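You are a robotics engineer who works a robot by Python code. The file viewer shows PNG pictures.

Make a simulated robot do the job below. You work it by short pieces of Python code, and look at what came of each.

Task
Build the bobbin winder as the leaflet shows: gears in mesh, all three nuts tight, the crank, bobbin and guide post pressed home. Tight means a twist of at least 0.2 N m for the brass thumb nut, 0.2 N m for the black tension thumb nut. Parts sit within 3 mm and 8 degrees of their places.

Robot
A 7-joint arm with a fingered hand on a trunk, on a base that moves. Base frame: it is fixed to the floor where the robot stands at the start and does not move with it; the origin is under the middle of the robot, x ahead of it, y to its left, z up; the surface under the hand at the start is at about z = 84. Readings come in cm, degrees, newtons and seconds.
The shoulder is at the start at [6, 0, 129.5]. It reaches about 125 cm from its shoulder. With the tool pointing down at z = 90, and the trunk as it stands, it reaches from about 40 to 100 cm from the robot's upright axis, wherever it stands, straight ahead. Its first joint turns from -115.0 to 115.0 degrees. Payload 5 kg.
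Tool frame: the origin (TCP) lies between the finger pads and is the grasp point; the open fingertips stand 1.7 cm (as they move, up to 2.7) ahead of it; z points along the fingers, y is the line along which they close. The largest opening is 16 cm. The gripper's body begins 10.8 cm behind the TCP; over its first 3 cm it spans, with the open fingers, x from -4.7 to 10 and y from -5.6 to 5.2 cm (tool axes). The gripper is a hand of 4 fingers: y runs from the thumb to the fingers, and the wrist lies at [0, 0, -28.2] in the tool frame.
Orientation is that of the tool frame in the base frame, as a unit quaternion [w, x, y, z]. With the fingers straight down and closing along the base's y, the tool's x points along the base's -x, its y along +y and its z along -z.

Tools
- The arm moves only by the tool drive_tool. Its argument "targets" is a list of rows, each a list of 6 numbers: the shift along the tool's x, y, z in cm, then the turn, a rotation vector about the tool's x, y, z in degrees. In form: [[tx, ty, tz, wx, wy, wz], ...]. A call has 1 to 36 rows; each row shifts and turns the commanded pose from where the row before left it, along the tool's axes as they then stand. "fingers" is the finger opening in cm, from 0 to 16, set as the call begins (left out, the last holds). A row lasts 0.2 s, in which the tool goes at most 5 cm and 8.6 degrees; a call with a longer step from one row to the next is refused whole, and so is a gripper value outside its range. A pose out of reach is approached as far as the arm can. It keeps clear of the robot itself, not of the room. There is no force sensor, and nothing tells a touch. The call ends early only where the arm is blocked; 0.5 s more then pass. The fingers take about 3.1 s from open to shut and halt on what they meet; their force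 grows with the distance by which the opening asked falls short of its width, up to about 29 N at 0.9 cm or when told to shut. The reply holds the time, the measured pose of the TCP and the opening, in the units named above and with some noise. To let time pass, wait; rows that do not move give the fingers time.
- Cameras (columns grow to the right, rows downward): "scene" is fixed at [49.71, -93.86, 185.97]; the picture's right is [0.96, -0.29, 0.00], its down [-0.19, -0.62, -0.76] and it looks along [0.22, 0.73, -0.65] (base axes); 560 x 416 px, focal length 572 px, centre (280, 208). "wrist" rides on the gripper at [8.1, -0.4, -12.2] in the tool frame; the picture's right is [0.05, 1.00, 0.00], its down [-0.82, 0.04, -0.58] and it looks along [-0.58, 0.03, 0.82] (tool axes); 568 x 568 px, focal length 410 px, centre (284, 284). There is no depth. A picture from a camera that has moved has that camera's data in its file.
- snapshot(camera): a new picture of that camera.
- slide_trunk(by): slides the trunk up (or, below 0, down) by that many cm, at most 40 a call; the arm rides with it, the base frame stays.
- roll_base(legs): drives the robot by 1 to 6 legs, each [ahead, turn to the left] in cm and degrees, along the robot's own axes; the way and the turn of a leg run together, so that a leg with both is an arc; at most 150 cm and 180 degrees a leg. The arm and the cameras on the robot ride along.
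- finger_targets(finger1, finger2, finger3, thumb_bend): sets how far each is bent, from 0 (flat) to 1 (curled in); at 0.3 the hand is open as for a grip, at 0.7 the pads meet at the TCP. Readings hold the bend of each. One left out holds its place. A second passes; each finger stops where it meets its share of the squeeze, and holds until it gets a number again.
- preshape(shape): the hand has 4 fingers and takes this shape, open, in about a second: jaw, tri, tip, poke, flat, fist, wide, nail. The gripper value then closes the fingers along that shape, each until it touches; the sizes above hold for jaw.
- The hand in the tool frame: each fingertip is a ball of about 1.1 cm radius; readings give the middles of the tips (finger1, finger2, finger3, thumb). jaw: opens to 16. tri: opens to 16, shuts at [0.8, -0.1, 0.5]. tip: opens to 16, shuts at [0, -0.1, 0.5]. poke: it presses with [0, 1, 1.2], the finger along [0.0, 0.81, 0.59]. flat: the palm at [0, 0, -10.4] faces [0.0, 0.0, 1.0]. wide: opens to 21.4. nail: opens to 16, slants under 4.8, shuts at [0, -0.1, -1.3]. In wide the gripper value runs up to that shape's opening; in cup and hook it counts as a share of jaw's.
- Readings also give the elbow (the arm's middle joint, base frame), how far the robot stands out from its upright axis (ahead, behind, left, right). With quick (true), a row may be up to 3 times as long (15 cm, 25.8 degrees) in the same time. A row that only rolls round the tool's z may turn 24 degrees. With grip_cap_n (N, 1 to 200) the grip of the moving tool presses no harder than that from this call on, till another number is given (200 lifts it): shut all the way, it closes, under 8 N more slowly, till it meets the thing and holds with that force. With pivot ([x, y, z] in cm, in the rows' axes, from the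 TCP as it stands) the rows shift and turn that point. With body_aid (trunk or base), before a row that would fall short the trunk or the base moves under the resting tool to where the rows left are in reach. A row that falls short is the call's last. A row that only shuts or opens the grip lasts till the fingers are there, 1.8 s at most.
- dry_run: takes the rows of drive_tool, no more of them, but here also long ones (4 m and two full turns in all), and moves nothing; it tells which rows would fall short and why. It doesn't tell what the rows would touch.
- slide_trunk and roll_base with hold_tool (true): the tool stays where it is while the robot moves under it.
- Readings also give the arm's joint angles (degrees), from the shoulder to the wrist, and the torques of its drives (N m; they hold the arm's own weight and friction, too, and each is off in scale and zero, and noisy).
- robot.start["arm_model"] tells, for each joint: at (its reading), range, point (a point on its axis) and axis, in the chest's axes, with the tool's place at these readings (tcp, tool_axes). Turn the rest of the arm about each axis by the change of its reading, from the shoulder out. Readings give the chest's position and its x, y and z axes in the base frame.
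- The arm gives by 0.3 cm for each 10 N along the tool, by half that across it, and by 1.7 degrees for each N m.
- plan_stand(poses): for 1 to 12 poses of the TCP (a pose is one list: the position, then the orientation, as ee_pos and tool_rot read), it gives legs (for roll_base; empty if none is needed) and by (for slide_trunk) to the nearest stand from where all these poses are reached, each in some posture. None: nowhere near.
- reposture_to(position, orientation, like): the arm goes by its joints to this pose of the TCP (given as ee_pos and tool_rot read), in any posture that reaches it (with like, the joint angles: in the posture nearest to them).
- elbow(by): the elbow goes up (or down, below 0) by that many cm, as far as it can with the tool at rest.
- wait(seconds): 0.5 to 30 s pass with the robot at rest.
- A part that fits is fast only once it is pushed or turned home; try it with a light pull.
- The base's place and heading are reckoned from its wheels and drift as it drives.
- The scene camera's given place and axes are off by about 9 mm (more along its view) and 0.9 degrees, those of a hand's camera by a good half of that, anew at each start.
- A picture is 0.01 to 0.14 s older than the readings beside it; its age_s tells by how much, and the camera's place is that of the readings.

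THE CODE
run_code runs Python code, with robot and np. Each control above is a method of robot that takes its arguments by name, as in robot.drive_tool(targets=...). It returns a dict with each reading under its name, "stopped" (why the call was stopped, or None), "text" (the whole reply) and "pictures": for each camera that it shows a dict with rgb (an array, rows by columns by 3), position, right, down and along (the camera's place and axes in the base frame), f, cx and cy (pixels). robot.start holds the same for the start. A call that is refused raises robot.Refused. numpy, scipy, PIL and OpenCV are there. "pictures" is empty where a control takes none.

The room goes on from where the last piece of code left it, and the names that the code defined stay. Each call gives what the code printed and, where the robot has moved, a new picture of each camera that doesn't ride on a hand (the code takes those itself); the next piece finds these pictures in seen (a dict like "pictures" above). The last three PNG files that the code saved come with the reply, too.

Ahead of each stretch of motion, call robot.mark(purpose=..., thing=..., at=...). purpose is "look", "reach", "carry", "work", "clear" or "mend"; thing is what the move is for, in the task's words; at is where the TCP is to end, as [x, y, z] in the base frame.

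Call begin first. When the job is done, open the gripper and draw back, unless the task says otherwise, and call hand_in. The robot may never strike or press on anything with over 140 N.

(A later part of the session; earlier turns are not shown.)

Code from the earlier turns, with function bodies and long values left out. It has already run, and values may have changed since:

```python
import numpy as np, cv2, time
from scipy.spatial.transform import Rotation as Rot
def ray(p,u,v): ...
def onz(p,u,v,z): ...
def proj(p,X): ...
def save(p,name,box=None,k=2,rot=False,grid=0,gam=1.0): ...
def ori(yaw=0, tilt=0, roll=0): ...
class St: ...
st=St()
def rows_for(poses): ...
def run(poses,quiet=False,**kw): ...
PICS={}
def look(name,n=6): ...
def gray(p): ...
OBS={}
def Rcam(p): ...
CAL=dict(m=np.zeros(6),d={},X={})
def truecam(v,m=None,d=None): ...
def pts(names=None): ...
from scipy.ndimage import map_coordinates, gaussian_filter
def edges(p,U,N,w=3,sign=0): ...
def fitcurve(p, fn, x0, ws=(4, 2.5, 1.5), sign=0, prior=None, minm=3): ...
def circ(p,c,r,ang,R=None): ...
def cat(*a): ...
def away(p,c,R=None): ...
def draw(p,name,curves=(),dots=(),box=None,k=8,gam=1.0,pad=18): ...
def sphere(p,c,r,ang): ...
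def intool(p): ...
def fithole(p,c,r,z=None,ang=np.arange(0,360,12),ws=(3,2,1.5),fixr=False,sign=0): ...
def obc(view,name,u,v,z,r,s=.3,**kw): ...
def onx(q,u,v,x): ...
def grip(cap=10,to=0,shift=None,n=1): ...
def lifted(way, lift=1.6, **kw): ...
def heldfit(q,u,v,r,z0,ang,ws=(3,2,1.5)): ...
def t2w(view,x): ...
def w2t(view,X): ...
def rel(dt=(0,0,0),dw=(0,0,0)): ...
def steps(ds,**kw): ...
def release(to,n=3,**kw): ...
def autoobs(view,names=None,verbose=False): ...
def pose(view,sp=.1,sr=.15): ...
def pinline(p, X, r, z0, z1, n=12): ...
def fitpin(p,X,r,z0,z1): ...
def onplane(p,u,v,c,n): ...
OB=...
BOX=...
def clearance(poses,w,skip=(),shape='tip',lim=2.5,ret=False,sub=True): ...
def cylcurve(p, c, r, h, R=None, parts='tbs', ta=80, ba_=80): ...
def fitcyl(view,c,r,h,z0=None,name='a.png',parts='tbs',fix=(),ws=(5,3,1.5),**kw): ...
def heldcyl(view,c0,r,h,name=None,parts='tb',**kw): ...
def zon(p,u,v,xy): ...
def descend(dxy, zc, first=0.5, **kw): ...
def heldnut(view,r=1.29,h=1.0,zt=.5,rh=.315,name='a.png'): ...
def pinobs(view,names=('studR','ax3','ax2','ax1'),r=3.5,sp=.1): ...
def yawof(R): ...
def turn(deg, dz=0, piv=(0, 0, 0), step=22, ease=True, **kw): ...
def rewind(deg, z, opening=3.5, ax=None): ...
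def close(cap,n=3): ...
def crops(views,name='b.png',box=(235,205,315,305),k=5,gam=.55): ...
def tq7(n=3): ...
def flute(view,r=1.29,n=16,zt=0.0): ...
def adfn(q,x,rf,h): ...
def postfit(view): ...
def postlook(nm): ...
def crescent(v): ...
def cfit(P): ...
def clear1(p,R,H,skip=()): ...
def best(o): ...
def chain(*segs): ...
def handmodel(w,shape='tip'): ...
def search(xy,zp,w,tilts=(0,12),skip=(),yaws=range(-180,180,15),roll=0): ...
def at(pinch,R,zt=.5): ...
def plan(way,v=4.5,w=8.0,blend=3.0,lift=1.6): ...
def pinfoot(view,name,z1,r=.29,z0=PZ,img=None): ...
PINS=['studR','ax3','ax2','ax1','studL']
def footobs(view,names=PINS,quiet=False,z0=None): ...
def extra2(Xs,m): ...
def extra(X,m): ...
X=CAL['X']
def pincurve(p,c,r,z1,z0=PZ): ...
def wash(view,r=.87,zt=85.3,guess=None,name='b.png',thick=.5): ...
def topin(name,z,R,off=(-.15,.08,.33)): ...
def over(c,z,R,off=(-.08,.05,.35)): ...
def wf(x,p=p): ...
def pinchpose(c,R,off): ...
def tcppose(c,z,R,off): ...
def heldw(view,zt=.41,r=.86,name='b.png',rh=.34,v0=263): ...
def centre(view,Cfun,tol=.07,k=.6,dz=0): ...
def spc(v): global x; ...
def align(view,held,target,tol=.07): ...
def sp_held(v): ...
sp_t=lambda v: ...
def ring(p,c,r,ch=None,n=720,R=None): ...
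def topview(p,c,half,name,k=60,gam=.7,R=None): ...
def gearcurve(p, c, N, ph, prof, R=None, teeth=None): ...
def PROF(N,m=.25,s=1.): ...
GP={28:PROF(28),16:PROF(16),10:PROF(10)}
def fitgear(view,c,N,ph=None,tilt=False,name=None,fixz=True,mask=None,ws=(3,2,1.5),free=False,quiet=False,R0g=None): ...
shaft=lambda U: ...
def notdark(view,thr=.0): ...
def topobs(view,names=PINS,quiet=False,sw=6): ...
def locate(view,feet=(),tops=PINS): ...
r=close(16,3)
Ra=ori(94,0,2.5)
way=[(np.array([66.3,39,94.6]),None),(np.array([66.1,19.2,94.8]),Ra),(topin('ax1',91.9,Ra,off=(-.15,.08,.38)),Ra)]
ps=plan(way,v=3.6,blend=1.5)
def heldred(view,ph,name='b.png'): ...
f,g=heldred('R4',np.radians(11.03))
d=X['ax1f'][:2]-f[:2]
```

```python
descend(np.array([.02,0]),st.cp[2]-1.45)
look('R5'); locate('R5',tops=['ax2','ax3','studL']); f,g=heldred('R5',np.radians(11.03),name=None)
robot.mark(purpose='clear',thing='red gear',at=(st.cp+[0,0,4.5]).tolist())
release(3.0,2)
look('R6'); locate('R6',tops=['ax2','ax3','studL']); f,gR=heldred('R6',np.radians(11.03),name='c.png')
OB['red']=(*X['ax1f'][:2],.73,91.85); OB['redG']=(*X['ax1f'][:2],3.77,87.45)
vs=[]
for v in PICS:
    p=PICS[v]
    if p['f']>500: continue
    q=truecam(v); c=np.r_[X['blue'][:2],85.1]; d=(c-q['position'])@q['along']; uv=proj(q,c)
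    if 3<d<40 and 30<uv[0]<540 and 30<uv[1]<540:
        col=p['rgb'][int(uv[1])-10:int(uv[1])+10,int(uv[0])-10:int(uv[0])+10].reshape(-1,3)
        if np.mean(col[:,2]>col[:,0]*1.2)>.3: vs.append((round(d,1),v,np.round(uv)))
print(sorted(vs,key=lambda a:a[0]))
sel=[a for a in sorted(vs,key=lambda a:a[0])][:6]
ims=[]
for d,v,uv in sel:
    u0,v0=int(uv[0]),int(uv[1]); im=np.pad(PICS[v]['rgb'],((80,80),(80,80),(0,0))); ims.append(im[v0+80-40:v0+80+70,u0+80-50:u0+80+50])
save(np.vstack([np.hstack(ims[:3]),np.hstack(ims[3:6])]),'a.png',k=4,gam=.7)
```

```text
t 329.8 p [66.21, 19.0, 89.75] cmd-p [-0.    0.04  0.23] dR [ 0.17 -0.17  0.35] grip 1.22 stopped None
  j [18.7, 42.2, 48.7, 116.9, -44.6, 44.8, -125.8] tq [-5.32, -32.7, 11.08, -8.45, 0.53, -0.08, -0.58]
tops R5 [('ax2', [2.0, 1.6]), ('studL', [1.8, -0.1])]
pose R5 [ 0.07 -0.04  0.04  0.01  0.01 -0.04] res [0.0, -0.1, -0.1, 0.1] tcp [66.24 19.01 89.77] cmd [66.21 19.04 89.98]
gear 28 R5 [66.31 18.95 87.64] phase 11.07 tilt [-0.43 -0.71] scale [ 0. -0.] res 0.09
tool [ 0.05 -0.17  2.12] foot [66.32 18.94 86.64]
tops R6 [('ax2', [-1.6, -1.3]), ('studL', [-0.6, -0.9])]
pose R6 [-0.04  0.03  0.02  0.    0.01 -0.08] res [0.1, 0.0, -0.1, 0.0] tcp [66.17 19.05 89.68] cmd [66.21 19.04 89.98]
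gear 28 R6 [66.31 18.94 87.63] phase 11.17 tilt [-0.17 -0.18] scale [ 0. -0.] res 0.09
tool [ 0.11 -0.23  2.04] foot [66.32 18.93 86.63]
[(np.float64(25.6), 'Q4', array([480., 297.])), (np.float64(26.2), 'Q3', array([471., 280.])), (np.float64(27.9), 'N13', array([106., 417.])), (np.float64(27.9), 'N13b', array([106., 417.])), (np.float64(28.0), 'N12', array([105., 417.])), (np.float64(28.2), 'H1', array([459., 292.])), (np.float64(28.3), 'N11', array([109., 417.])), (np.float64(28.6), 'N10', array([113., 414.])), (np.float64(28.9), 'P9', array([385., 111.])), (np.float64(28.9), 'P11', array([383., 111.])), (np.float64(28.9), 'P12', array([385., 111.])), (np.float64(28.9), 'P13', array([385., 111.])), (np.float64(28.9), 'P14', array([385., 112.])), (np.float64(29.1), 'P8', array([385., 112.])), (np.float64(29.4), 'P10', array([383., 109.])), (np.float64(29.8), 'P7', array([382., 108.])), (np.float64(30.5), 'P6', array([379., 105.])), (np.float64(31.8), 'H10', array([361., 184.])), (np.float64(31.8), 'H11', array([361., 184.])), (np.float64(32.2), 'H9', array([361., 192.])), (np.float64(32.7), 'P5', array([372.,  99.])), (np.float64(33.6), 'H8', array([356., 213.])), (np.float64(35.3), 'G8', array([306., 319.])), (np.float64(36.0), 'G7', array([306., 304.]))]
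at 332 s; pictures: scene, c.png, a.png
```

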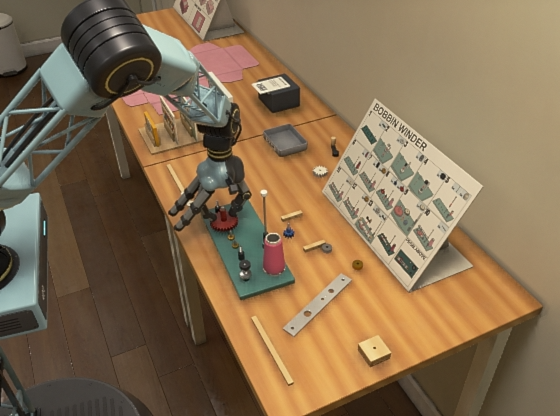

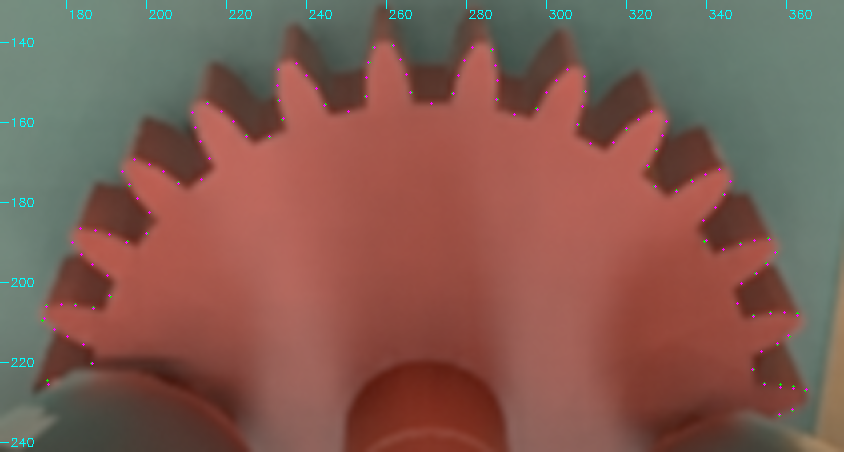

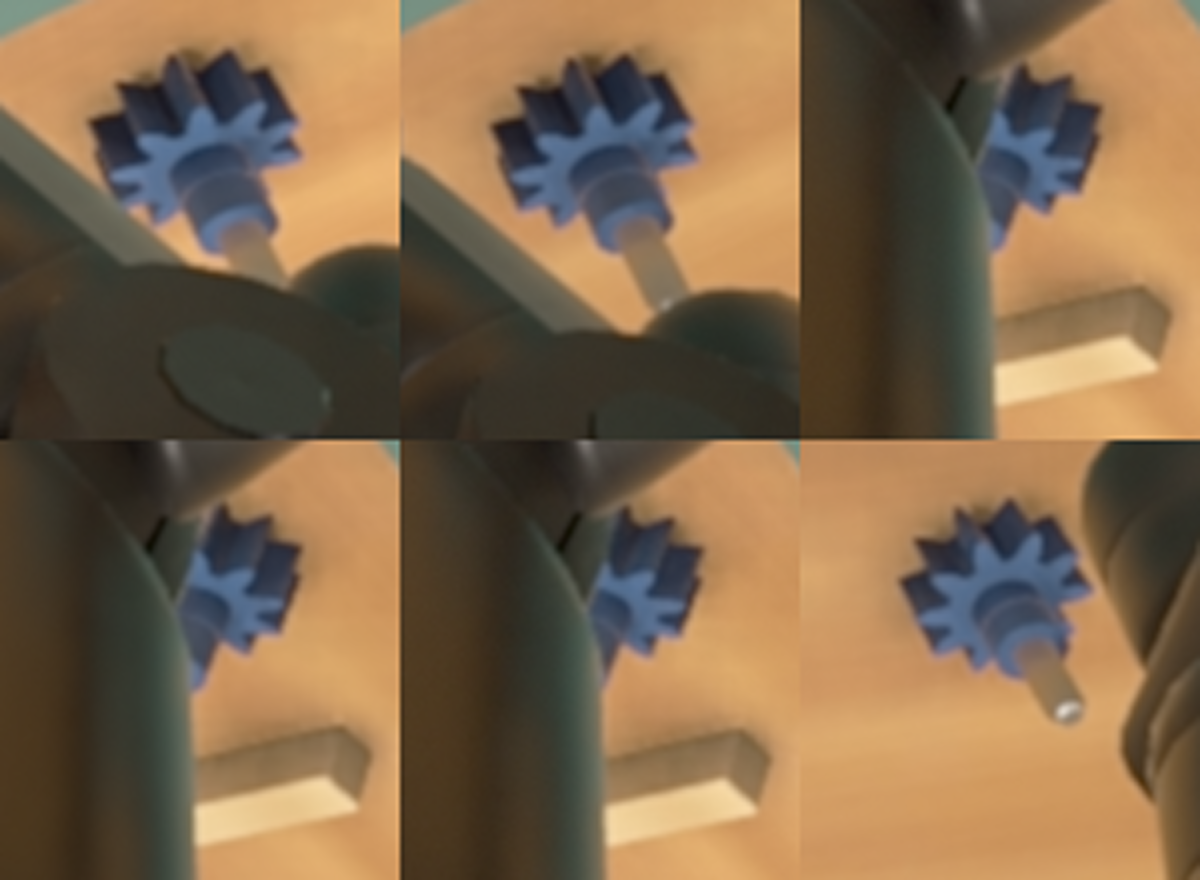

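```python
OB['redG']=(*X['ax1f'][:2],3.77,87.63)
def blue_(view):
    im=gaussian_filter(PICS[view]['rgb'].astype(float),(1.5,1.5,0))
    def m(U):
        c=np.stack([map_coordinates(im[...,i],[U[:,1],U[:,0]],order=1,mode='nearest') for i in range(3)],-1); return c[:,2]>1.0*c[:,0]
    return m
GP[10]=np.array([(0.93,.17),(1.12,.18),(1.25,.16),(1.38,.11),(1.49,.04)])
gb=fitgear('H1',[*X['blue'][:2],85.25],10,name='a.png',mask=blue_('H1'),free=True)
gb2=fitgear('Q3',[*X['blue'][:2],85.25],10,name='b.png',mask=blue_('Q3'),free=True)
gb3=fitgear('P9',[*X['blue'][:2],85.25],10,name='c.png',mask=blue_('P9'),free=True)
p=truecam('Q3')
for u,v in ((473.8,276),(478.5,291),(486.5,316)):
    o,d=ray(p,u,v); t=((X['blue']-o)[:2]@d[:2])/(d[:2]@d[:2]); print(o+d*t)
print('pick'); search(X['blue'],87.35,2.2,tilts=(0,),skip=['blue','blueG'],yaws=range(-180,180,12))
print('place'); search(X['ax3'],89.75,1.8,tilts=(0,-5),skip=['ax3','w3'],yaws=list(range(-80,-30,10))+list(range(40,130,6)))
```

```text
gear 10 H1 [81.75 11.78 85.25] phase 28.17 tilt [-0. -0.] scale [0.02 0.08] res 0.18
gear 10 Q3 [81.79 11.77 85.25] phase 27.35 tilt [-0. -0.] scale [0.03 0.11] res 0.13
gear 10 P9 [81.78 11.8  85.25] phase 28.04 tilt [-0.  0.] scale [0.02 0.11] res 0.15
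[81.76 12.05 84.91]
[81.77 11.91 86.13]
[81.78 11.69 88.02]
pick
 tilt 0 -180:0.9(cone0) -168:1.2(knob) -156:0.9(bobbi) -144:1.4(bobbi) -132:1.2(bobbi) -120:0.9(bobbi) -108:0.9(knob) -96:0.9(knob) -84:1.1(knob) -72:1.0(post) -60:0.7(post) -48:1.1(post) -36:1.1(knob) -24:0.9(knob) -12:0.9(knob) 0:1.3(knob) 12:-0.2(post) 24:-1.8(post) 36:-1.0(post) 48:0.6(redG) 60:0.8(redG) 72:0.7(redG) 84:0.3(post) 96:-1.2(post) 108:-0.6(socke) 120:-0.1(cone1) 132:-2.2(cone1) 144:-1.1(post) 156:-1.8(cone1) 168:-1.5(cone1)
place
 tilt 0 -80:-0.9(post) -70:0.2(post) -60:0.3(knob) -50:0.7(knob) -40:1.0(knob) 40:0.3(knob) 46:0.5(knob) 52:0.7(knob) 58:0.7(post) 64:0.4(post) 70:0.2(post) 76:0.3(post) 82:0.5(post) 88:0.9(knob) 94:0.6(knob) 100:0.4(knob) 106:0.3(knob) 112:0.3(knob) 118:0.3(knob) 124:0.4(knob)
 tilt -5 -80:-1.6(post) -70:-0.5(post) -60:-0.6(knob) -50:-0.4(knob) -40:-0.2(knob) 40:0.0(knob) 46:0.4(knob) 52:0.7(post) 58:0.4(post) 64:0.2(post) 70:0.2(post) 76:0.4(post) 82:0.8(post) 88:0.9(knob) 94:0.9(knob) 100:0.9(knob) 106:1.0(knob) 112:1.1(knob) 118:1.3(knob) 124:1.5(knob)
at 332 s; pictures: a.png, b.png, c.png
```

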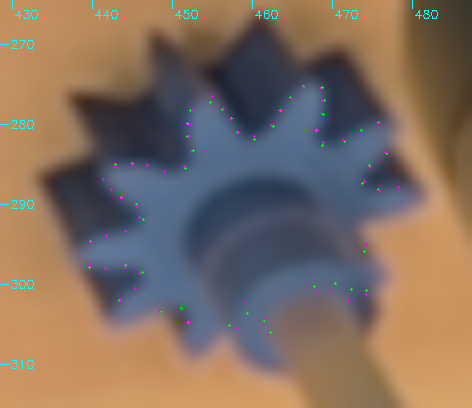

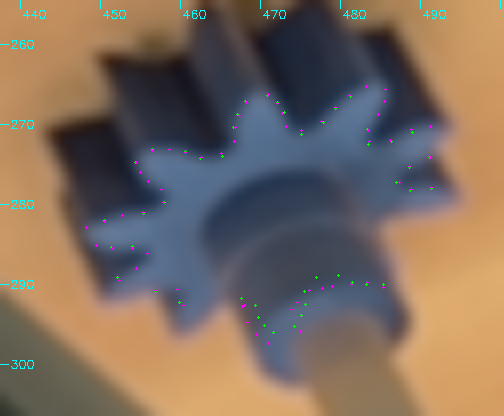

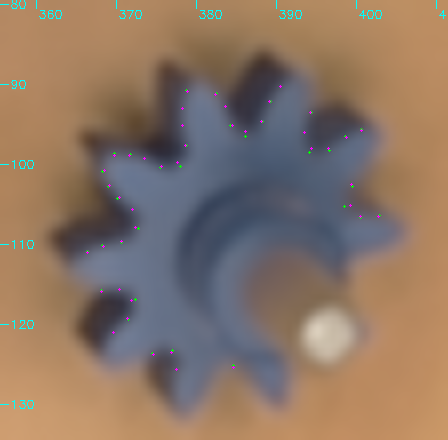

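```python
GP[10]=GP[10]*[1.02,1.1]
bc=np.array([81.77,11.78,85.25]); Rb=ori(75.8,-2,2.5)
OB['blueH']=(81.77,11.78,.6,86.35); OB['blueG']=(81.77,11.78,1.52,85.25)
BOX['batten1']=([84,19],[3,1],8,85.3); BOX['batten2']=([86.5,5],[3,1],8,85.3)
p0=st.cp.copy()
way=[(p0+[0,0,4.3],None),(np.array([74,21.5,95.]),ori(86,0,2.5)),(np.array([82.2,19.5,94.5]),Rb),(over(bc,91.6,Rb),Rb),(over(bc,89.5,Rb),Rb)]
ps=plan(way,v=4,lift=0,blend=1.8); clearance(ps,2.6,lim=2.5); print(len(ps))
clearance([(over(bc,z,Rb,off=(0,0,0)),Rb) for z in (89,87.4)],2.0,lim=2.0)
Ra=ori(89.2,-2,2.5); clearance([(topin('ax3',z,Ra,off=(0,0,0)),Ra) for z in (93,89.8)],2.0,lim=2.0)
print(robot.dry_run(targets=rows_for(ps))['text'])
```

```text
clear 9 [('red', 0.07, 'ftip', 1), ('knob', 1.51, 'body', 8), ('post', 1.51, 'idle', 8), ('blue', 1.52, 'ttip', 8), ('ax1', 2.31, 'ttip', 0), ('redG', 2.47, 'ttip', 0)]
9
clear 2 [('blueH', 0.66, 'ttip', 1), ('blue', 0.7, 'ftip', 1), ('blueG', 0.99, 'ttip', 1), ('plate', 1.01, 'idle', 1), ('redG', 1.03, 'idle', 1), ('post', 1.48, 'idle', 1), ('knob', 1.55, 'body', 0), ('ax2', 1.75, 'idle', 1)]
clear 2 [('knob', 0.33, 'body', 1), ('post', 0.81, 'body', 1), ('ax3', 1.41, 'ttip', 1)]
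every row is in reach
fingertips at the last pose, as now bent (base frame): [[69.2, 11.9, 91.9], [79.3, 12.3, 89.6], [70.6, 17.7, 91.9], [84.4, 11.0, 89.5]]
at 332 s; pictures: scene
```

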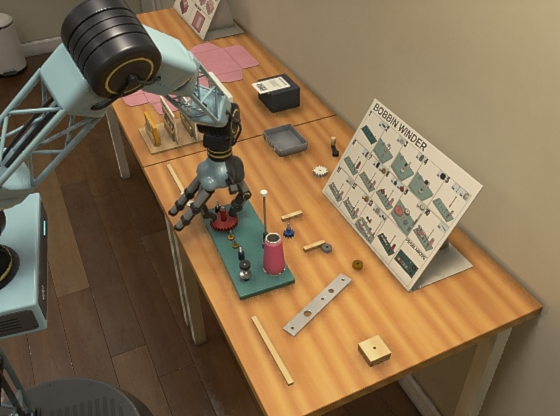

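```python
print('pick'); search(X['blue'],87.4,2.0,tilts=(-14,-10,-6,0,6,10),skip=['blue','blueG','blueH'],yaws=[75.8+36*k for k in range(-7,3)],roll=2.5)
print('place'); search(X['ax3'],89.8,1.8,tilts=(-14,-10,-6,0,6,10),skip=['ax3','w3'],yaws=[89.2+36*k for k in range(-5,2)]+[100,110],roll=2.5)
```

```text
pick
 tilt -14 -176.2:-1.6(knob) -140.2:-1.2(knob) -104.2:-1.0(knob) -68.2:0.4(post) -32.2:1.8 3.799999999999997:0.7(knob) 39.8:1.1(knob) 75.8:0.5(redG) 111.8:-1.3(post) 147.8:-0.9(post)
 tilt -10 -176.2:-0.9(knob) -140.2:-0.4(knob) -104.2:-1.1(knob) -68.2:0.5(post) -32.2:1.9 3.799999999999997:0.1(knob) 39.8:0.3(knob) 75.8:0.7(redG) 111.8:-0.9(post) 147.8:-1.3(post)
 tilt -6 -176.2:0.1(knob) -140.2:0.6(knob) -104.2:-0.7(knob) -68.2:0.5(post) -32.2:1.2(knob) 3.799999999999997:-0.1(knob) 39.8:-0.1(knob) 75.8:0.9(redG) 111.8:-0.5(post) 147.8:-1.4(post)
 tilt 0 -176.2:1.6 -140.2:1.6 -104.2:0.5(knob) -68.2:0.7(post) -32.2:0.4(knob) 3.799999999999997:0.4(knob) 39.8:0.1(post) 75.8:1.2(redG) 111.8:-0.1(socke) 147.8:-0.6(post)
 tilt 6 -176.2:1.5(batte) -140.2:1.3(batte) -104.2:1.9 -68.2:1.0(post) -32.2:0.1(knob) 3.799999999999997:-0.2(knob) 39.8:0.3(post) 75.8:0.3(post) 111.8:-0.2(socke) 147.8:-0.4(cone1)
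 tilt 10 -176.2:1.3(batte) -140.2:1.1(batte) -104.2:2.1 -68.2:1.2(post) -32.2:0.3(knob) 3.799999999999997:-1.1(knob) 39.8:-0.4(knob) 75.8:-0.3(post) 111.8:-0.2(socke) 147.8:-0.5(cone1)
place
 tilt -14 -90.8:0.1(sleev) -54.8:-1.3(knob) -18.799999999999997:-1.5(knob) 17.200000000000003:-2.1(knob) 53.2:-0.0(post) 89.2:1.3(knob) 125.2:1.4(knob) 100:1.9 110:2.3
 tilt -10 -90.8:0.0(post) -54.8:-1.0(knob) -18.799999999999997:-0.7(knob) 17.200000000000003:-1.8(knob) 53.2:0.2(post) 89.2:0.8(knob) 125.2:1.0(knob) 100:1.2(knob) 110:1.7
 tilt -6 -90.8:-0.2(post) -54.8:-0.4(knob) -18.799999999999997:-0.6(red) 17.200000000000003:-1.0(knob) 53.2:0.3(knob) 89.2:0.4(knob) 125.2:1.0(knob) 100:0.6(knob) 110:0.9(knob)
 tilt 0 -90.8:-0.9(post) -54.8:0.7(knob) -18.799999999999997:-0.8(red) 17.200000000000003:-0.7(red) 53.2:0.2(knob) 89.2:0.2(knob) 125.2:0.3(knob) 100:-0.1(knob) 110:-0.2(knob)
 tilt 6 -90.8:-1.4(post) -54.8:1.9 -18.799999999999997:-1.0(red) 17.200000000000003:-0.9(red) 53.2:0.4(knob) 89.2:0.3(knob) 125.2:-1.0(knob) 100:-0.3(knob) 110:-0.9(knob)
 tilt 10 -90.8:-0.9(post) -54.8:1.9 -18.799999999999997:-1.1(red) 17.200000000000003:-0.9(red) 53.2:0.8(knob) 89.2:0.2(post) 125.2:-1.8(knob) 100:-0.2(knob) 110:-1.1(knob)
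at 332 s; pictures: none, as the robot has not moved
```

```python
Rb=ori(75.8,-11,2.5)
p0=st.cp.copy()
way=[(p0+[0,0,5.3],None),(np.array([74,21.5,95.5]),ori(86,-5,2.5)),(np.array([82.2,18.5,94.]),Rb),(over(bc,91.4,Rb),Rb),(over(bc,89.2,Rb),Rb)]
ps=plan(way,v=3.6,lift=0,blend=1.3); clearance(ps,2.6,lim=2.5); print(len(ps))
assert clearance(ps,2.6,lim=2.5,ret=True)[0][0][0]>.5
robot.mark(purpose='reach',thing='blue pinion',at=[81.77,11.8,87.9])
run(ps,fingers=2.6)
look('U1'); gb=fitgear('U1',bc,10,ph=np.radians(27.9),name='b.png',mask=blue_('U1'),ws=(6,3,1.5)); print(t2w('U1',[0,-.12,.5])); save(PICS['U1'],'a.png',k=2,gam=.7)
```

```text
clear 10 [('red', 0.49, 'ttip', 0), ('blue', 1.34, 'ttip', 9), ('redG', 2.08, 'idle', 9), ('ax1', 2.17, 'ttip', 0), ('blueH', 2.4, 'ttip', 9)]
10
Traceback (most recent call last):
  File "code168", line 5, in <module>
    assert clearance(ps,2.6,lim=2.5,ret=True)[0][0][0]>.5
           ^^^^^^^^^^^^^^^^^^^^^^^^^^^^^^^^^^^^^^^^^^^^^^
AssertionError
at 332 s; pictures: none, as the robot has not moved
```

```python
robot.mark(purpose='reach',thing='blue pinion',at=[81.77,11.8,87.9])
run(ps)
look('U1'); gb=fitgear('U1',bc,10,ph=np.radians(27.9),name='b.png',mask=blue_('U1'),ws=(6,3,1.5)); print(t2w('U1',[0,-.12,.5])); save(PICS['U1'],'a.png',k=2,gam=.7)
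```

```text
t 334.2 p [81.51, 11.87, 89.74] cmd-p [0.13 0.07 0.3 ] dR [ 0.19 -0.01 -0.08] grip 3.07 stopped None
  j [12.7, 50.7, 39.3, 92.3, -43.6, 62.0, -121.6] tq [-4.33, -43.58, 11.07, -11.07, -0.24, 0.09, -0.51]
gear 10 U1 [81.82 11.75 85.25] phase 28.17 tilt [0. 0.] scale [-0. -0.] res 0.21
[81.6  11.73 89.32]
at 334 s; pictures: scene, b.png, a.png
```

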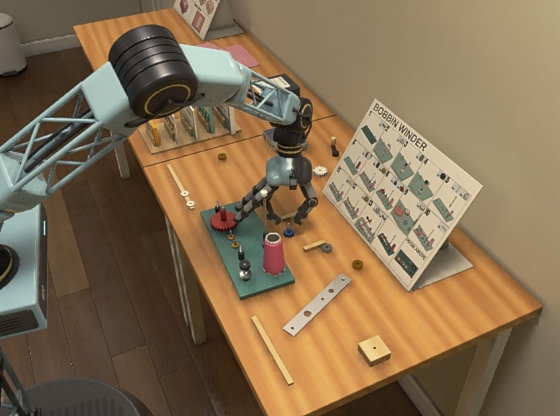

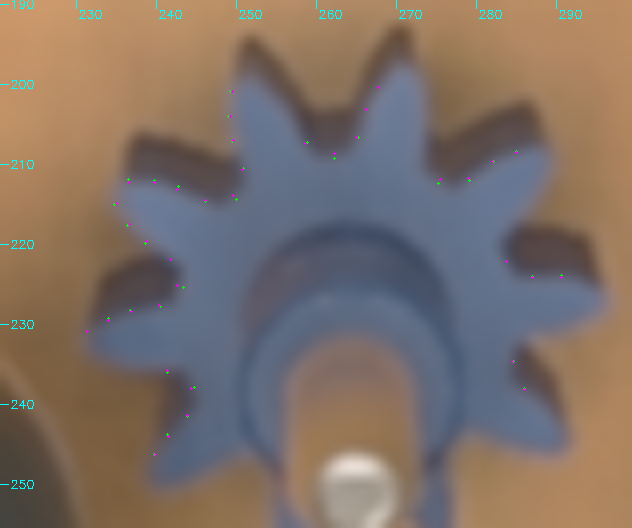

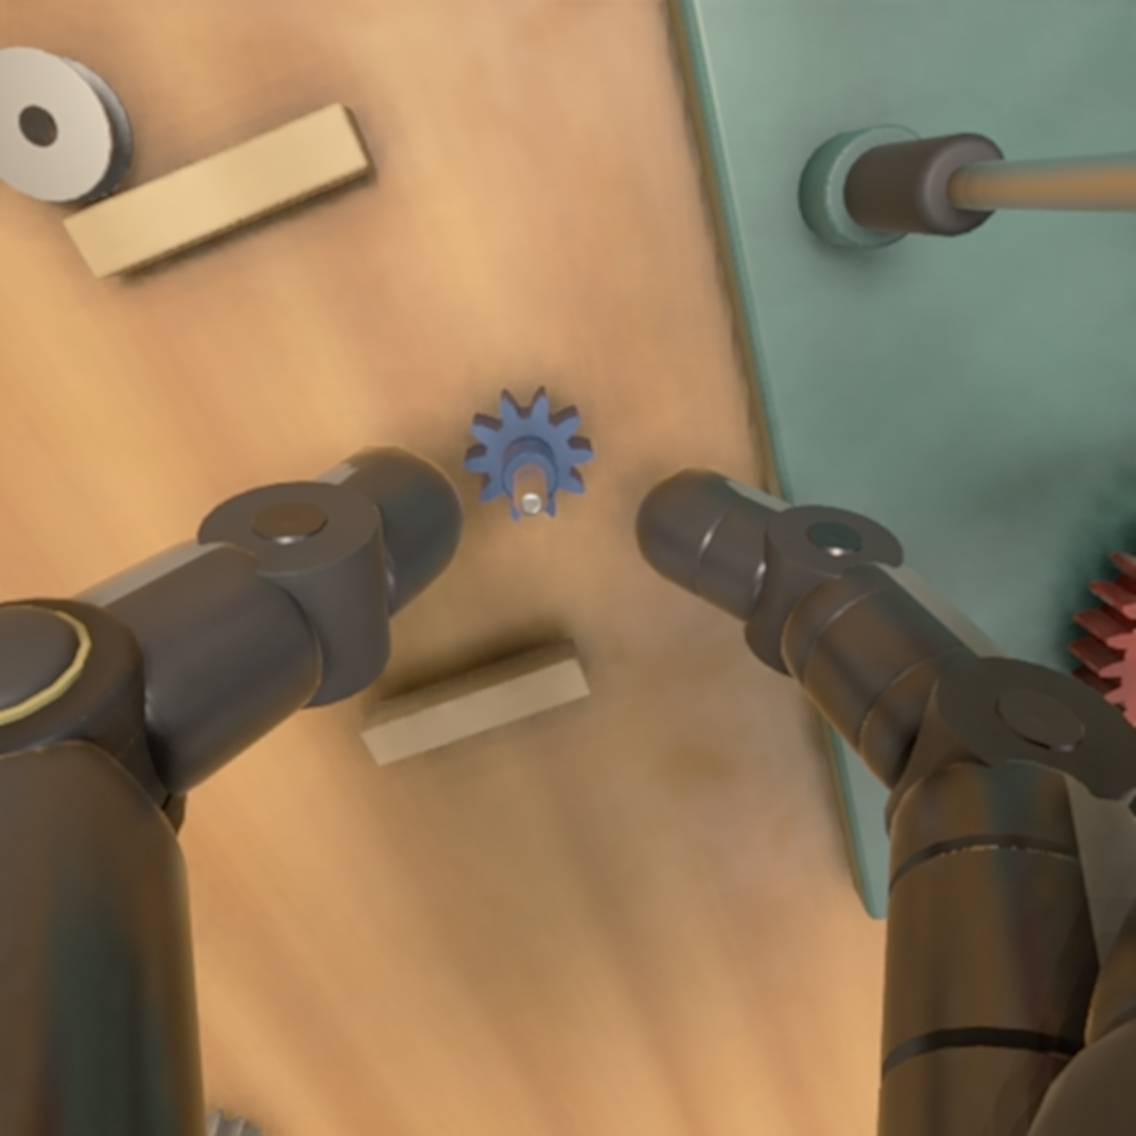

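```python
def bluemask(view):
    im=gaussian_filter(PICS[view]['rgb'].astype(float),(2.5,2.5,0))
    def m(U):
        c=np.stack([map_coordinates(im[...,i],[U[:,1],U[:,0]],order=1,mode='nearest') for i in range(3)],-1); return c[:,2]>.8*c[:,0]
    return m
pc=t2w('U1',[0,-.12,.5]); d=gb[:2]-pc[:2]
descend(d*.5,st.cp[2]-(pc[2]-87.33),fingers=1.9)
def bl(v):
    global gb
    p=truecam(v); uv=proj(p,gb[:3]); bm=bluemask(v)
    gb=fitgear(v,[*gb[:2],85.25],10,ph=gb[3],name='b.png',mask=lambda U:bm(U)&(U[:,1]<uv[1]+2),ws=(5,3,1.5)); return gb[:3].copy()
d,dt=centre('U2',bl); print(t2w('U2',[0,-.12,.5])); save(PICS['U2'],'a.png',(190,180,360,330),k=6,gam=.7,grid=10)
```

```text
t 335.5 p [81.67, 11.96, 87.71] cmd-p [ 0.08 -0.01  0.34] dR [ 0.12  0.08 -0.08] grip 1.95 stopped None
  j [12.1, 52.3, 38.3, 92.0, -44.6, 60.7, -121.1] tq [-2.94, -44.46, 10.52, -11.8, -0.04, 0.35, -0.78]
gear 10 U2 [81.84 11.88 85.25] phase 27.64 tilt [0. 0.] scale [ 0. -0.] res 0.26
off centre (tool) [-0.02 -0.   -0.  ]
[81.83 11.86 87.22]
at 335 s; pictures: scene, b.png, a.png
```

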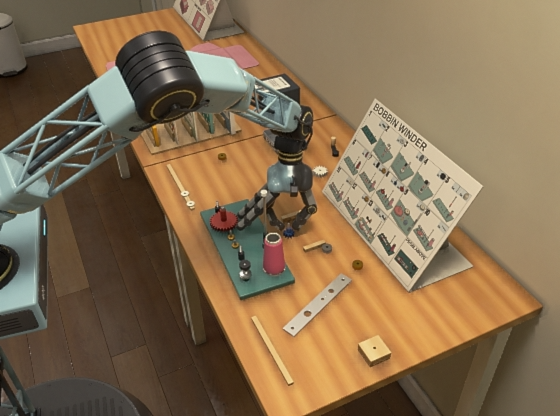

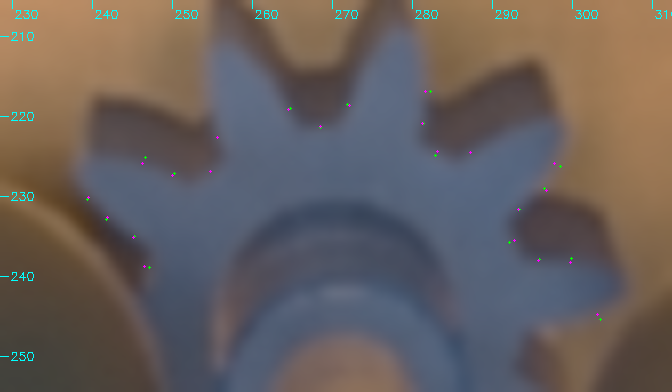

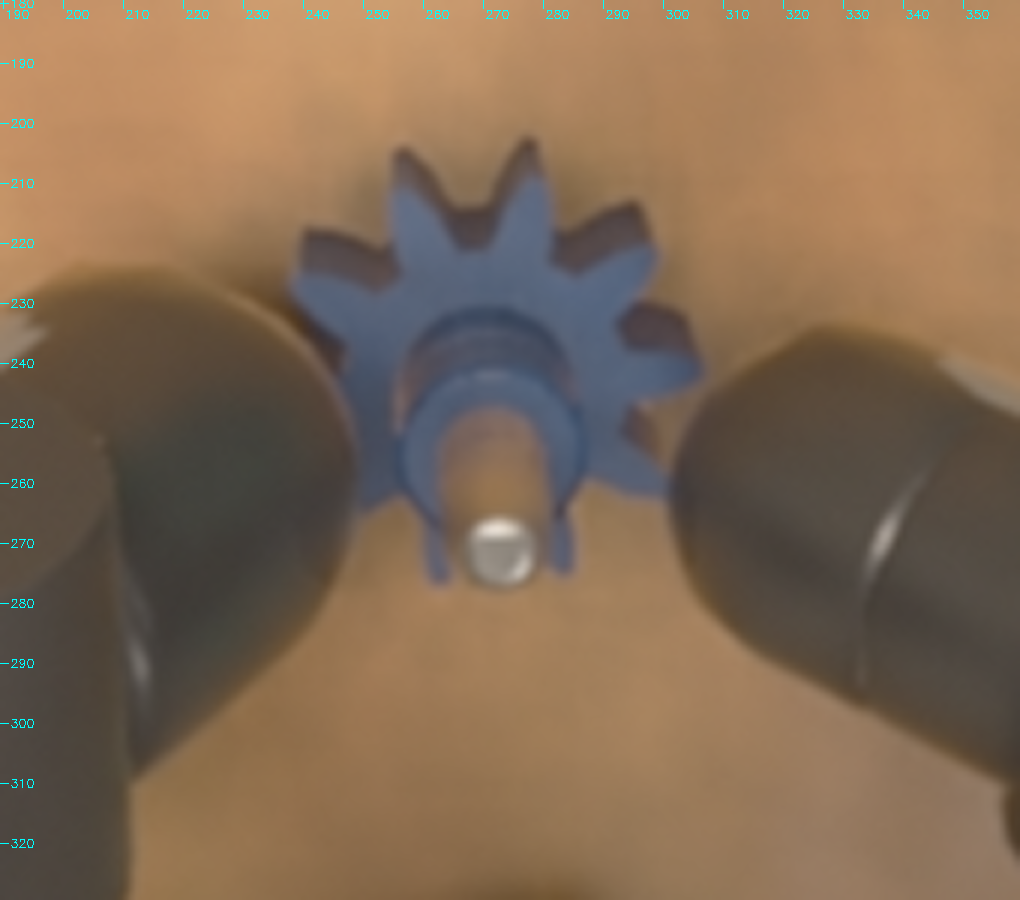

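```python
for n in ('blue','blueG','blueH'): OB.pop(n,None)
Ra=ori(89.2,-11,2.5)
way=[(np.array([81.8,14,93.]),None),(np.array([80.5,19.5,96.]),None),(np.array([69.5,18,96.]),Ra),(np.array([66.9,11.2,94.2]),Ra),(topin('ax3',91.75,Ra,off=(-.15,.08,.36)),Ra)]
ps=plan(way,v=4,blend=1.8); clearance(ps,.4,lim=2.5); print(np.round([p for p,R in ps],1))
```

```text
clear 11 [('redG', 1.12, 'idle', 0), ('plate', 1.19, 'idle', 0), ('knob', 1.7, 'body', 10), ('post', 2.13, 'thumb', 10), ('ax2', 2.43, 'idle', 0), ('red', 2.48, 'idle', 2)]
[[81.8 12.  88.6]
 [81.8 12.  89.7]
 [81.8 12.9 91.3]
 [81.4 15.6 93.9]
 [80.4 18.8 95.7]
 [76.7 19.  96. ]
 [72.9 18.5 96. ]
 [69.4 17.3 95.8]
 [67.9 13.9 94.9]
 [67.  11.2 93.8]
 [66.9 10.3 92.6]]
at 335 s; pictures: none, as the robot has not moved
```

```python
r=run([(st.cp+[0,0,.1],st.cR)]*3,fingers=0,grip_cap_n=12,quiet=True); print(r['grip_width'],r['fingertips'],r['clock'])
assert r['grip_width']<.6
robot.mark(purpose='carry',thing='blue pinion',at=[67.15,10.2,90.2])
run(ps)
look('U3'); locate('U3',tops=['ax2','studR','studL'])
def heldblue(view,ph,name='b.png',zt=2.6):
    p=truecam(view); pc=t2w(view,[0,-.15,.5]); c=pc-[0,0,2.08]; uv=proj(p,c); bm=bluemask(view)
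    msk=lambda U:(U[:,1]<uv[1]-3)&(np.abs(U[:,0]-uv[0])<30)
    g=fitgear(view,c,10,ph=ph,mask=msk,name=None,ws=(5,3,1.5),fixz=True)
    q=intool(p); return g
g=heldblue('U3',np.radians(5.3)); draw(truecam('U3'),'b.png',[gearcurve(truecam('U3'),g[:3],10,g[3],GP[10])[0]],box=(215,170,335,320),k=7,gam=.7)
print(t2w('U3',[0,-.15,.5])); save(PICS['U3'],'a.png',k=2,gam=.7)
```

```text
0.27 [[3.02, 12.07, -1.13], [0.0, 1.16, 0.71], [-2.99, 12.39, -1.39], [0.01, -1.49, 0.44]] 336.6
t 339.2 p [66.94, 10.24, 92.36] cmd-p [-0.02  0.04  0.24] dR [-0.02  0.05  0.01] grip 0.29 stopped None
  j [19.3, 37.3, 44.2, 117.4, -46.1, 51.5, -124.1] tq [-4.04, -33.99, 9.08, -10.87, -0.14, 0.33, -0.41]
tops U3 [('studR', [-0.9, -0.9]), ('studL', [-0.1, -0.5])]
pose U3 [-0.02  0.03  0.    0.01  0.   -0.06] res [0.1, 0.0, -0.1, 0.0] tcp [66.81 10.28 92.23] cmd [66.92 10.28 92.6 ]
gear 10 U3 [67.07 10.11 89.65] phase 33.23 tilt [-0.  0.] scale [-0. -0.] res 0.62
[66.94 10.18 91.73]
at 339 s; pictures: scene, b.png, a.png
```

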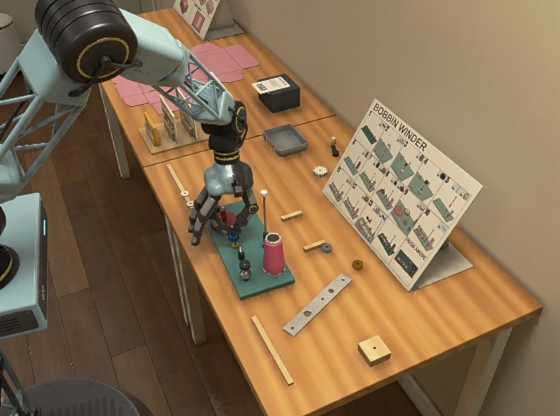

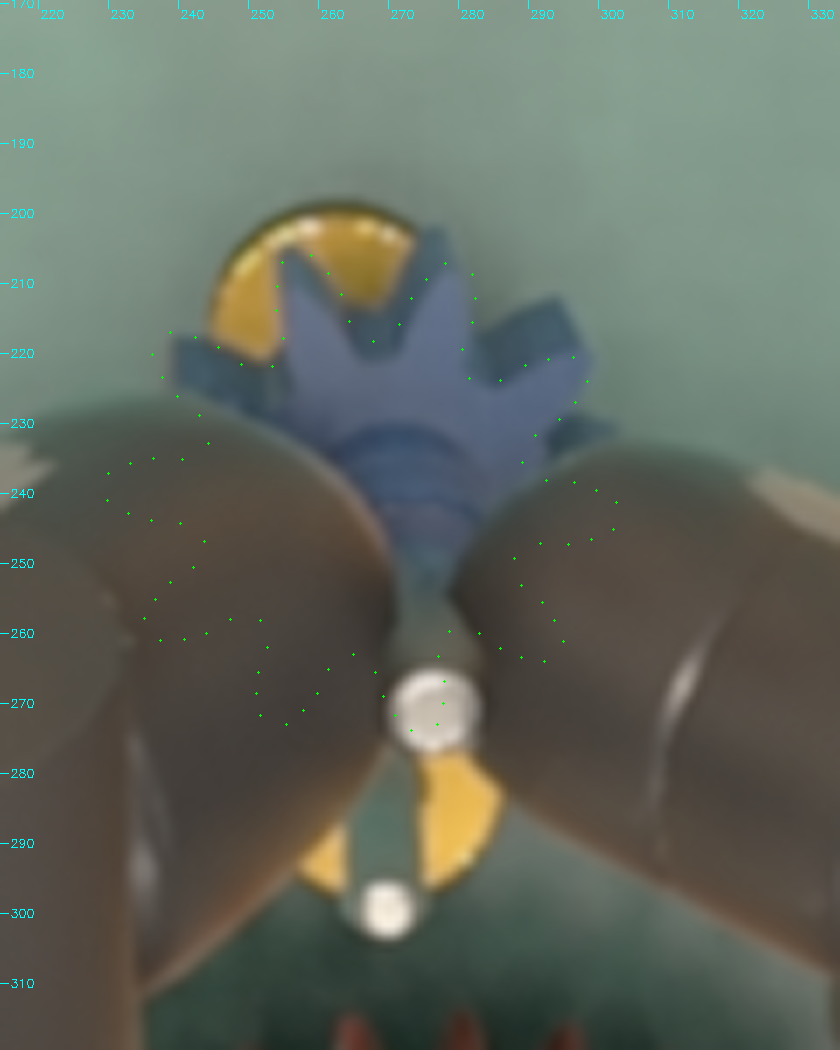

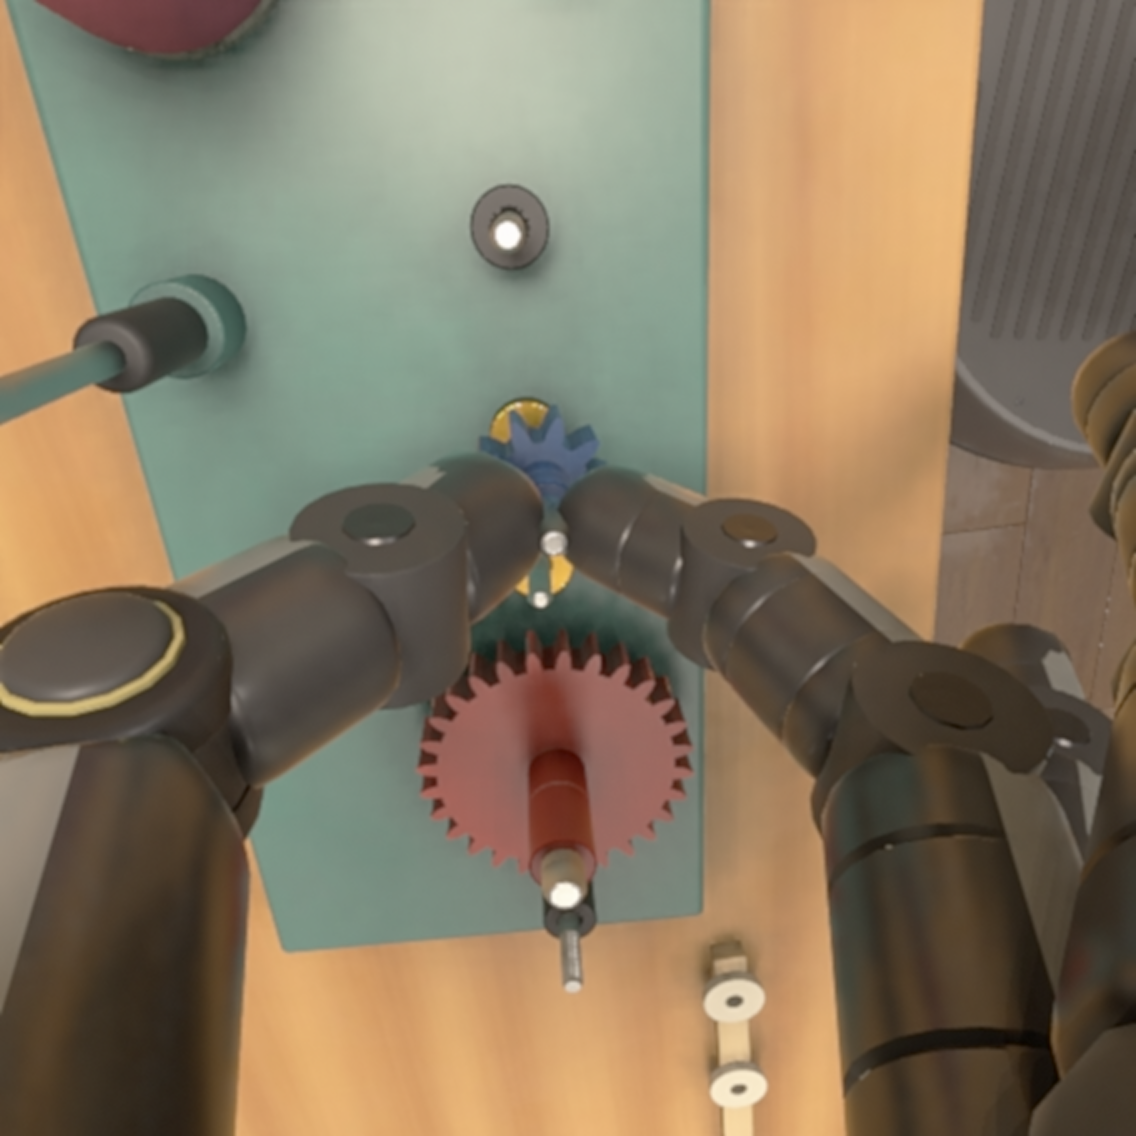

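```python
ft=w2t('U2',[*gb[:2],84.05])+[0,-.045,0]; tt=w2t('U2',[*gb[:2],88.03])+[0,.135,0]; print(ft,tt)
locate('U3',tops=['ax2','studR','studL'])
F=t2w('U3',ft); T=t2w('U3',tt); print(F,T,np.degrees((T-F)[:2]/4), 'needed',X['ax3f'][:2]-F[:2])
p=truecam('U3'); print(proj(p,T),proj(p,X['ax2t']))
Rn_=ori(89.2,-11,3.7); piv=st.cp+st.cR.apply(ft); d=X['ax3f'][:2]-F[:2]
tg=piv+np.r_[d*.65,-.15]-Rn_.apply(ft); clearance([(tg,Rn_),(tg-[0,0,2.3],Rn_)],.4,lim=2)
```

```text
[-0.63 -0.3   3.6 ] [ 0.13  0.04 -0.3 ]
tops U3 [('studR', [-0.1, -0.0]), ('studL', [0.1, -0.0])]
pose U3 [-0.02  0.03  0.    0.01  0.   -0.06] res [0.1, 0.0, -0.1, 0.0] tcp [66.81 10.28 92.23] cmd [66.92 10.28 92.6 ]
[66.96 10.21 88.56] [66.78 10.21 92.55] [-2.51  0.04] needed [ 0.19 -0.1 ]
[276.15 271.05] [269.89 298.97]
clear 2 [('knob', 0.74, 'body', 1), ('ax3', 0.82, 'ttip', 1), ('post', 1.22, 'body', 1)]
at 339 s; pictures: none, as the robot has not moved
```

```python
run([((st.cp+tg)/2,ori(89.2,-11,3.1)),(tg,Rn_)],quiet=True)
look('U4'); locate('U4',tops=['ax2','studR','studL']); F=t2w('U4',ft); d=X['ax3f'][:2]-F[:2]; print(F,'needed',d)
assert np.linalg.norm(d)<.15
descend(d*.5,st.cp[2]-1.1)
look('U5'); locate('U5',tops=['ax2','studR','studL']); F=t2w('U5',ft); d=X['ax3f'][:2]-F[:2]; print(F,'needed',d)
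crops(['U3','U4','U5'],'a.png',box=(230,190,315,310),k=5)
```

```text
tops U4 [('studR', [-3.9, -0.0]), ('studL', [-1.8, 1.8])]
pose U4 [-0.13  0.   -0.08 -0.07  0.01 -0.06] res [0.1, 0.1, -0.1, -0.1] tcp [67.14 10.16 92.18] cmd [67.12 10.21 92.46]
[67.2  10.08 88.51] needed [-0.06  0.02]
t 341.1 p [67.12, 10.18, 91.0] cmd-p [-0.03  0.04  0.36] dR [ 0.07 -0.12  0.07] grip 0.29 stopped None
  j [18.8, 39.1, 43.5, 116.4, -46.1, 52.0, -124.4] tq [-3.71, -34.05, 9.54, -8.6, -0.03, 0.27, -0.6]
tops U5 [('ax2', [-0.5, 1.4]), ('studR', [-1.0, 2.4]), ('studL', [-0.1, -0.5])]
pose U5 [-0.02 -0.08  0.04  0.11  0.02 -0.08] res [0.0, -0.5, 0.0, 0.1, -0.1, 0.3] tcp [67.03 10.19 90.99] cmd [67.09 10.22 91.36]
[67.09 10.12 87.32] needed [ 0.06 -0.02]
at 341 s; pictures: scene, a.png
```

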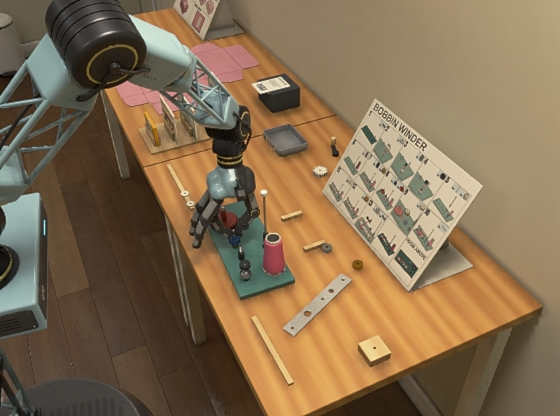

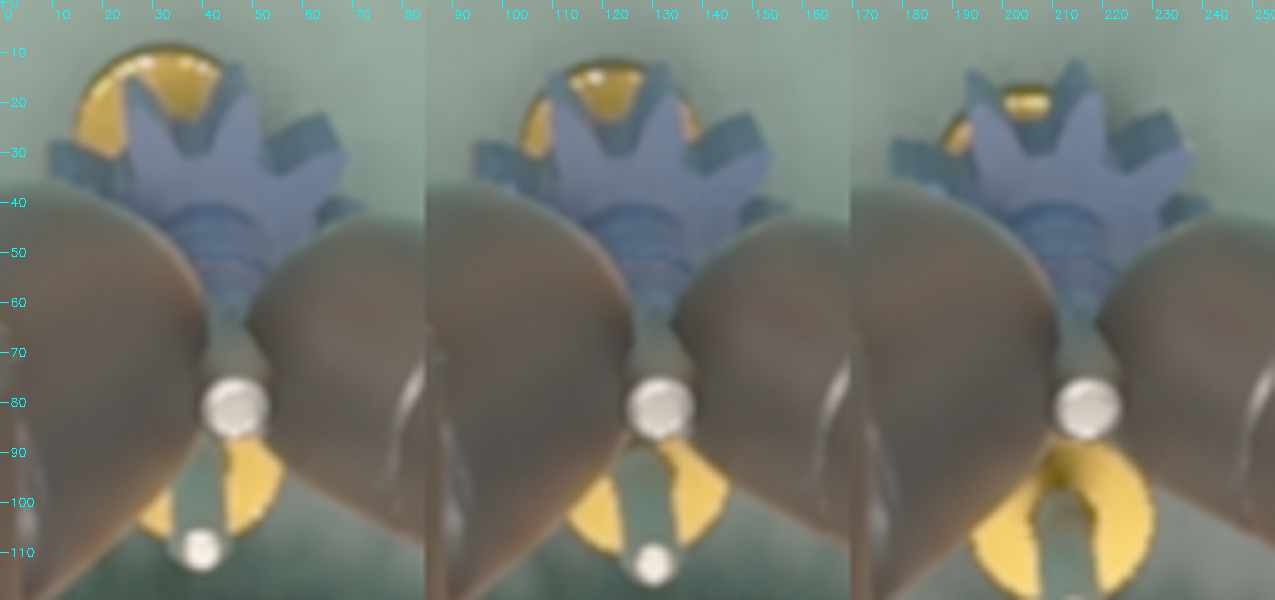

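```python
descend(np.array([.05,0]),st.cp[2]-.9)
robot.mark(purpose='clear',thing='blue pinion',at=(st.cp+[0,0,4]).tolist())
release(2.2,2)
look('U6'); locate('U6',tops=['ax2','studR','studL'])
p=truecam('U6'); uv=proj(p,np.r_[X['ax3f'][:2],87.62])
gB=fitgear('U6',[*X['ax3f'][:2],87.62],10,ph=np.radians(5.3),name='b.png',mask=lambda U:(U[:,1]<uv[1]+3)&(U[:,0]>243)&(U[:,0]<304),ws=(3,2,1.5),fixz=False)
save(PICS['U6'],'c.png',(190,180,360,400),k=5,gam=.7)
OB['blue']=(*X['ax3f'][:2],.32,90.45); OB['blueH']=(*X['ax3f'][:2],.6,88.75); OB['blueG']=(*X['ax3f'][:2],1.52,87.63)
def views_of(c,dmax=45,n=6,name='a.png',h=50,k=4,skip=()):
    vs=[]
    for v in PICS:
        if PICS[v]['f']>500 or v in skip: continue
        q=truecam(v); d=(c-q['position'])@q['along']; uv=proj(q,c); t=w2t(v,c)
        if 3<d<dmax and 20<uv[0]<548 and 20<uv[1]<548 and PICS[v]['rgb'][int(uv[1])-6:int(uv[1])+6,int(uv[0])-6:int(uv[0])+6].mean()>45: vs.append((round(float(d),1),v,np.round(uv)))
    vs.sort(key=lambda a:a[0]); print([(d,v) for d,v,u in vs]); ims=[]
    for d,v,uv in vs[:n]:
        u0,v0=int(uv[0]),int(uv[1]); im=np.pad(PICS[v]['rgb'],((120,120),(120,120),(0,0))); ims.append(im[v0+120-h:v0+120+h,u0+120-h:u0+120+h])
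    while len(ims)<6: ims.append(ims[0]*0)
    save(np.vstack([np.hstack(ims[:3]),np.hstack(ims[3:6])]),name,k=k,gam=.8)
views_of(X['idler'])
```

```text
t 342.0 p [67.11, 10.12, 90.15] cmd-p [0.03 0.1  0.31] dR [ 0.07 -0.12  0.07] grip 0.32 stopped None
  j [18.4, 39.9, 42.8, 116.4, -46.9, 51.4, -123.8] tq [-3.97, -34.57, 9.47, -9.1, 0.09, 0.38, -0.68]
tops U6 [('ax2', [-0.3, 1.2]), ('studR', [-0.4, 0.5])]
pose U6 [-0.02 -0.01 -0.06 -0.03 -0.    0.  ] res [0.0, -0.1, 0.0, 0.1] tcp [67.08 10.1  90.  ] cmd [67.14 10.22 90.46]
gear 10 U6 [67.1  10.22 87.2 ] phase 5.67 tilt [-0. -0.] scale [ 0. -0.] res 0.19
[(14.5, 'N2'), (14.5, 'N3'), (17.5, 'N1')]
at 344 s; pictures: scene, b.png, c.png, a.png
```

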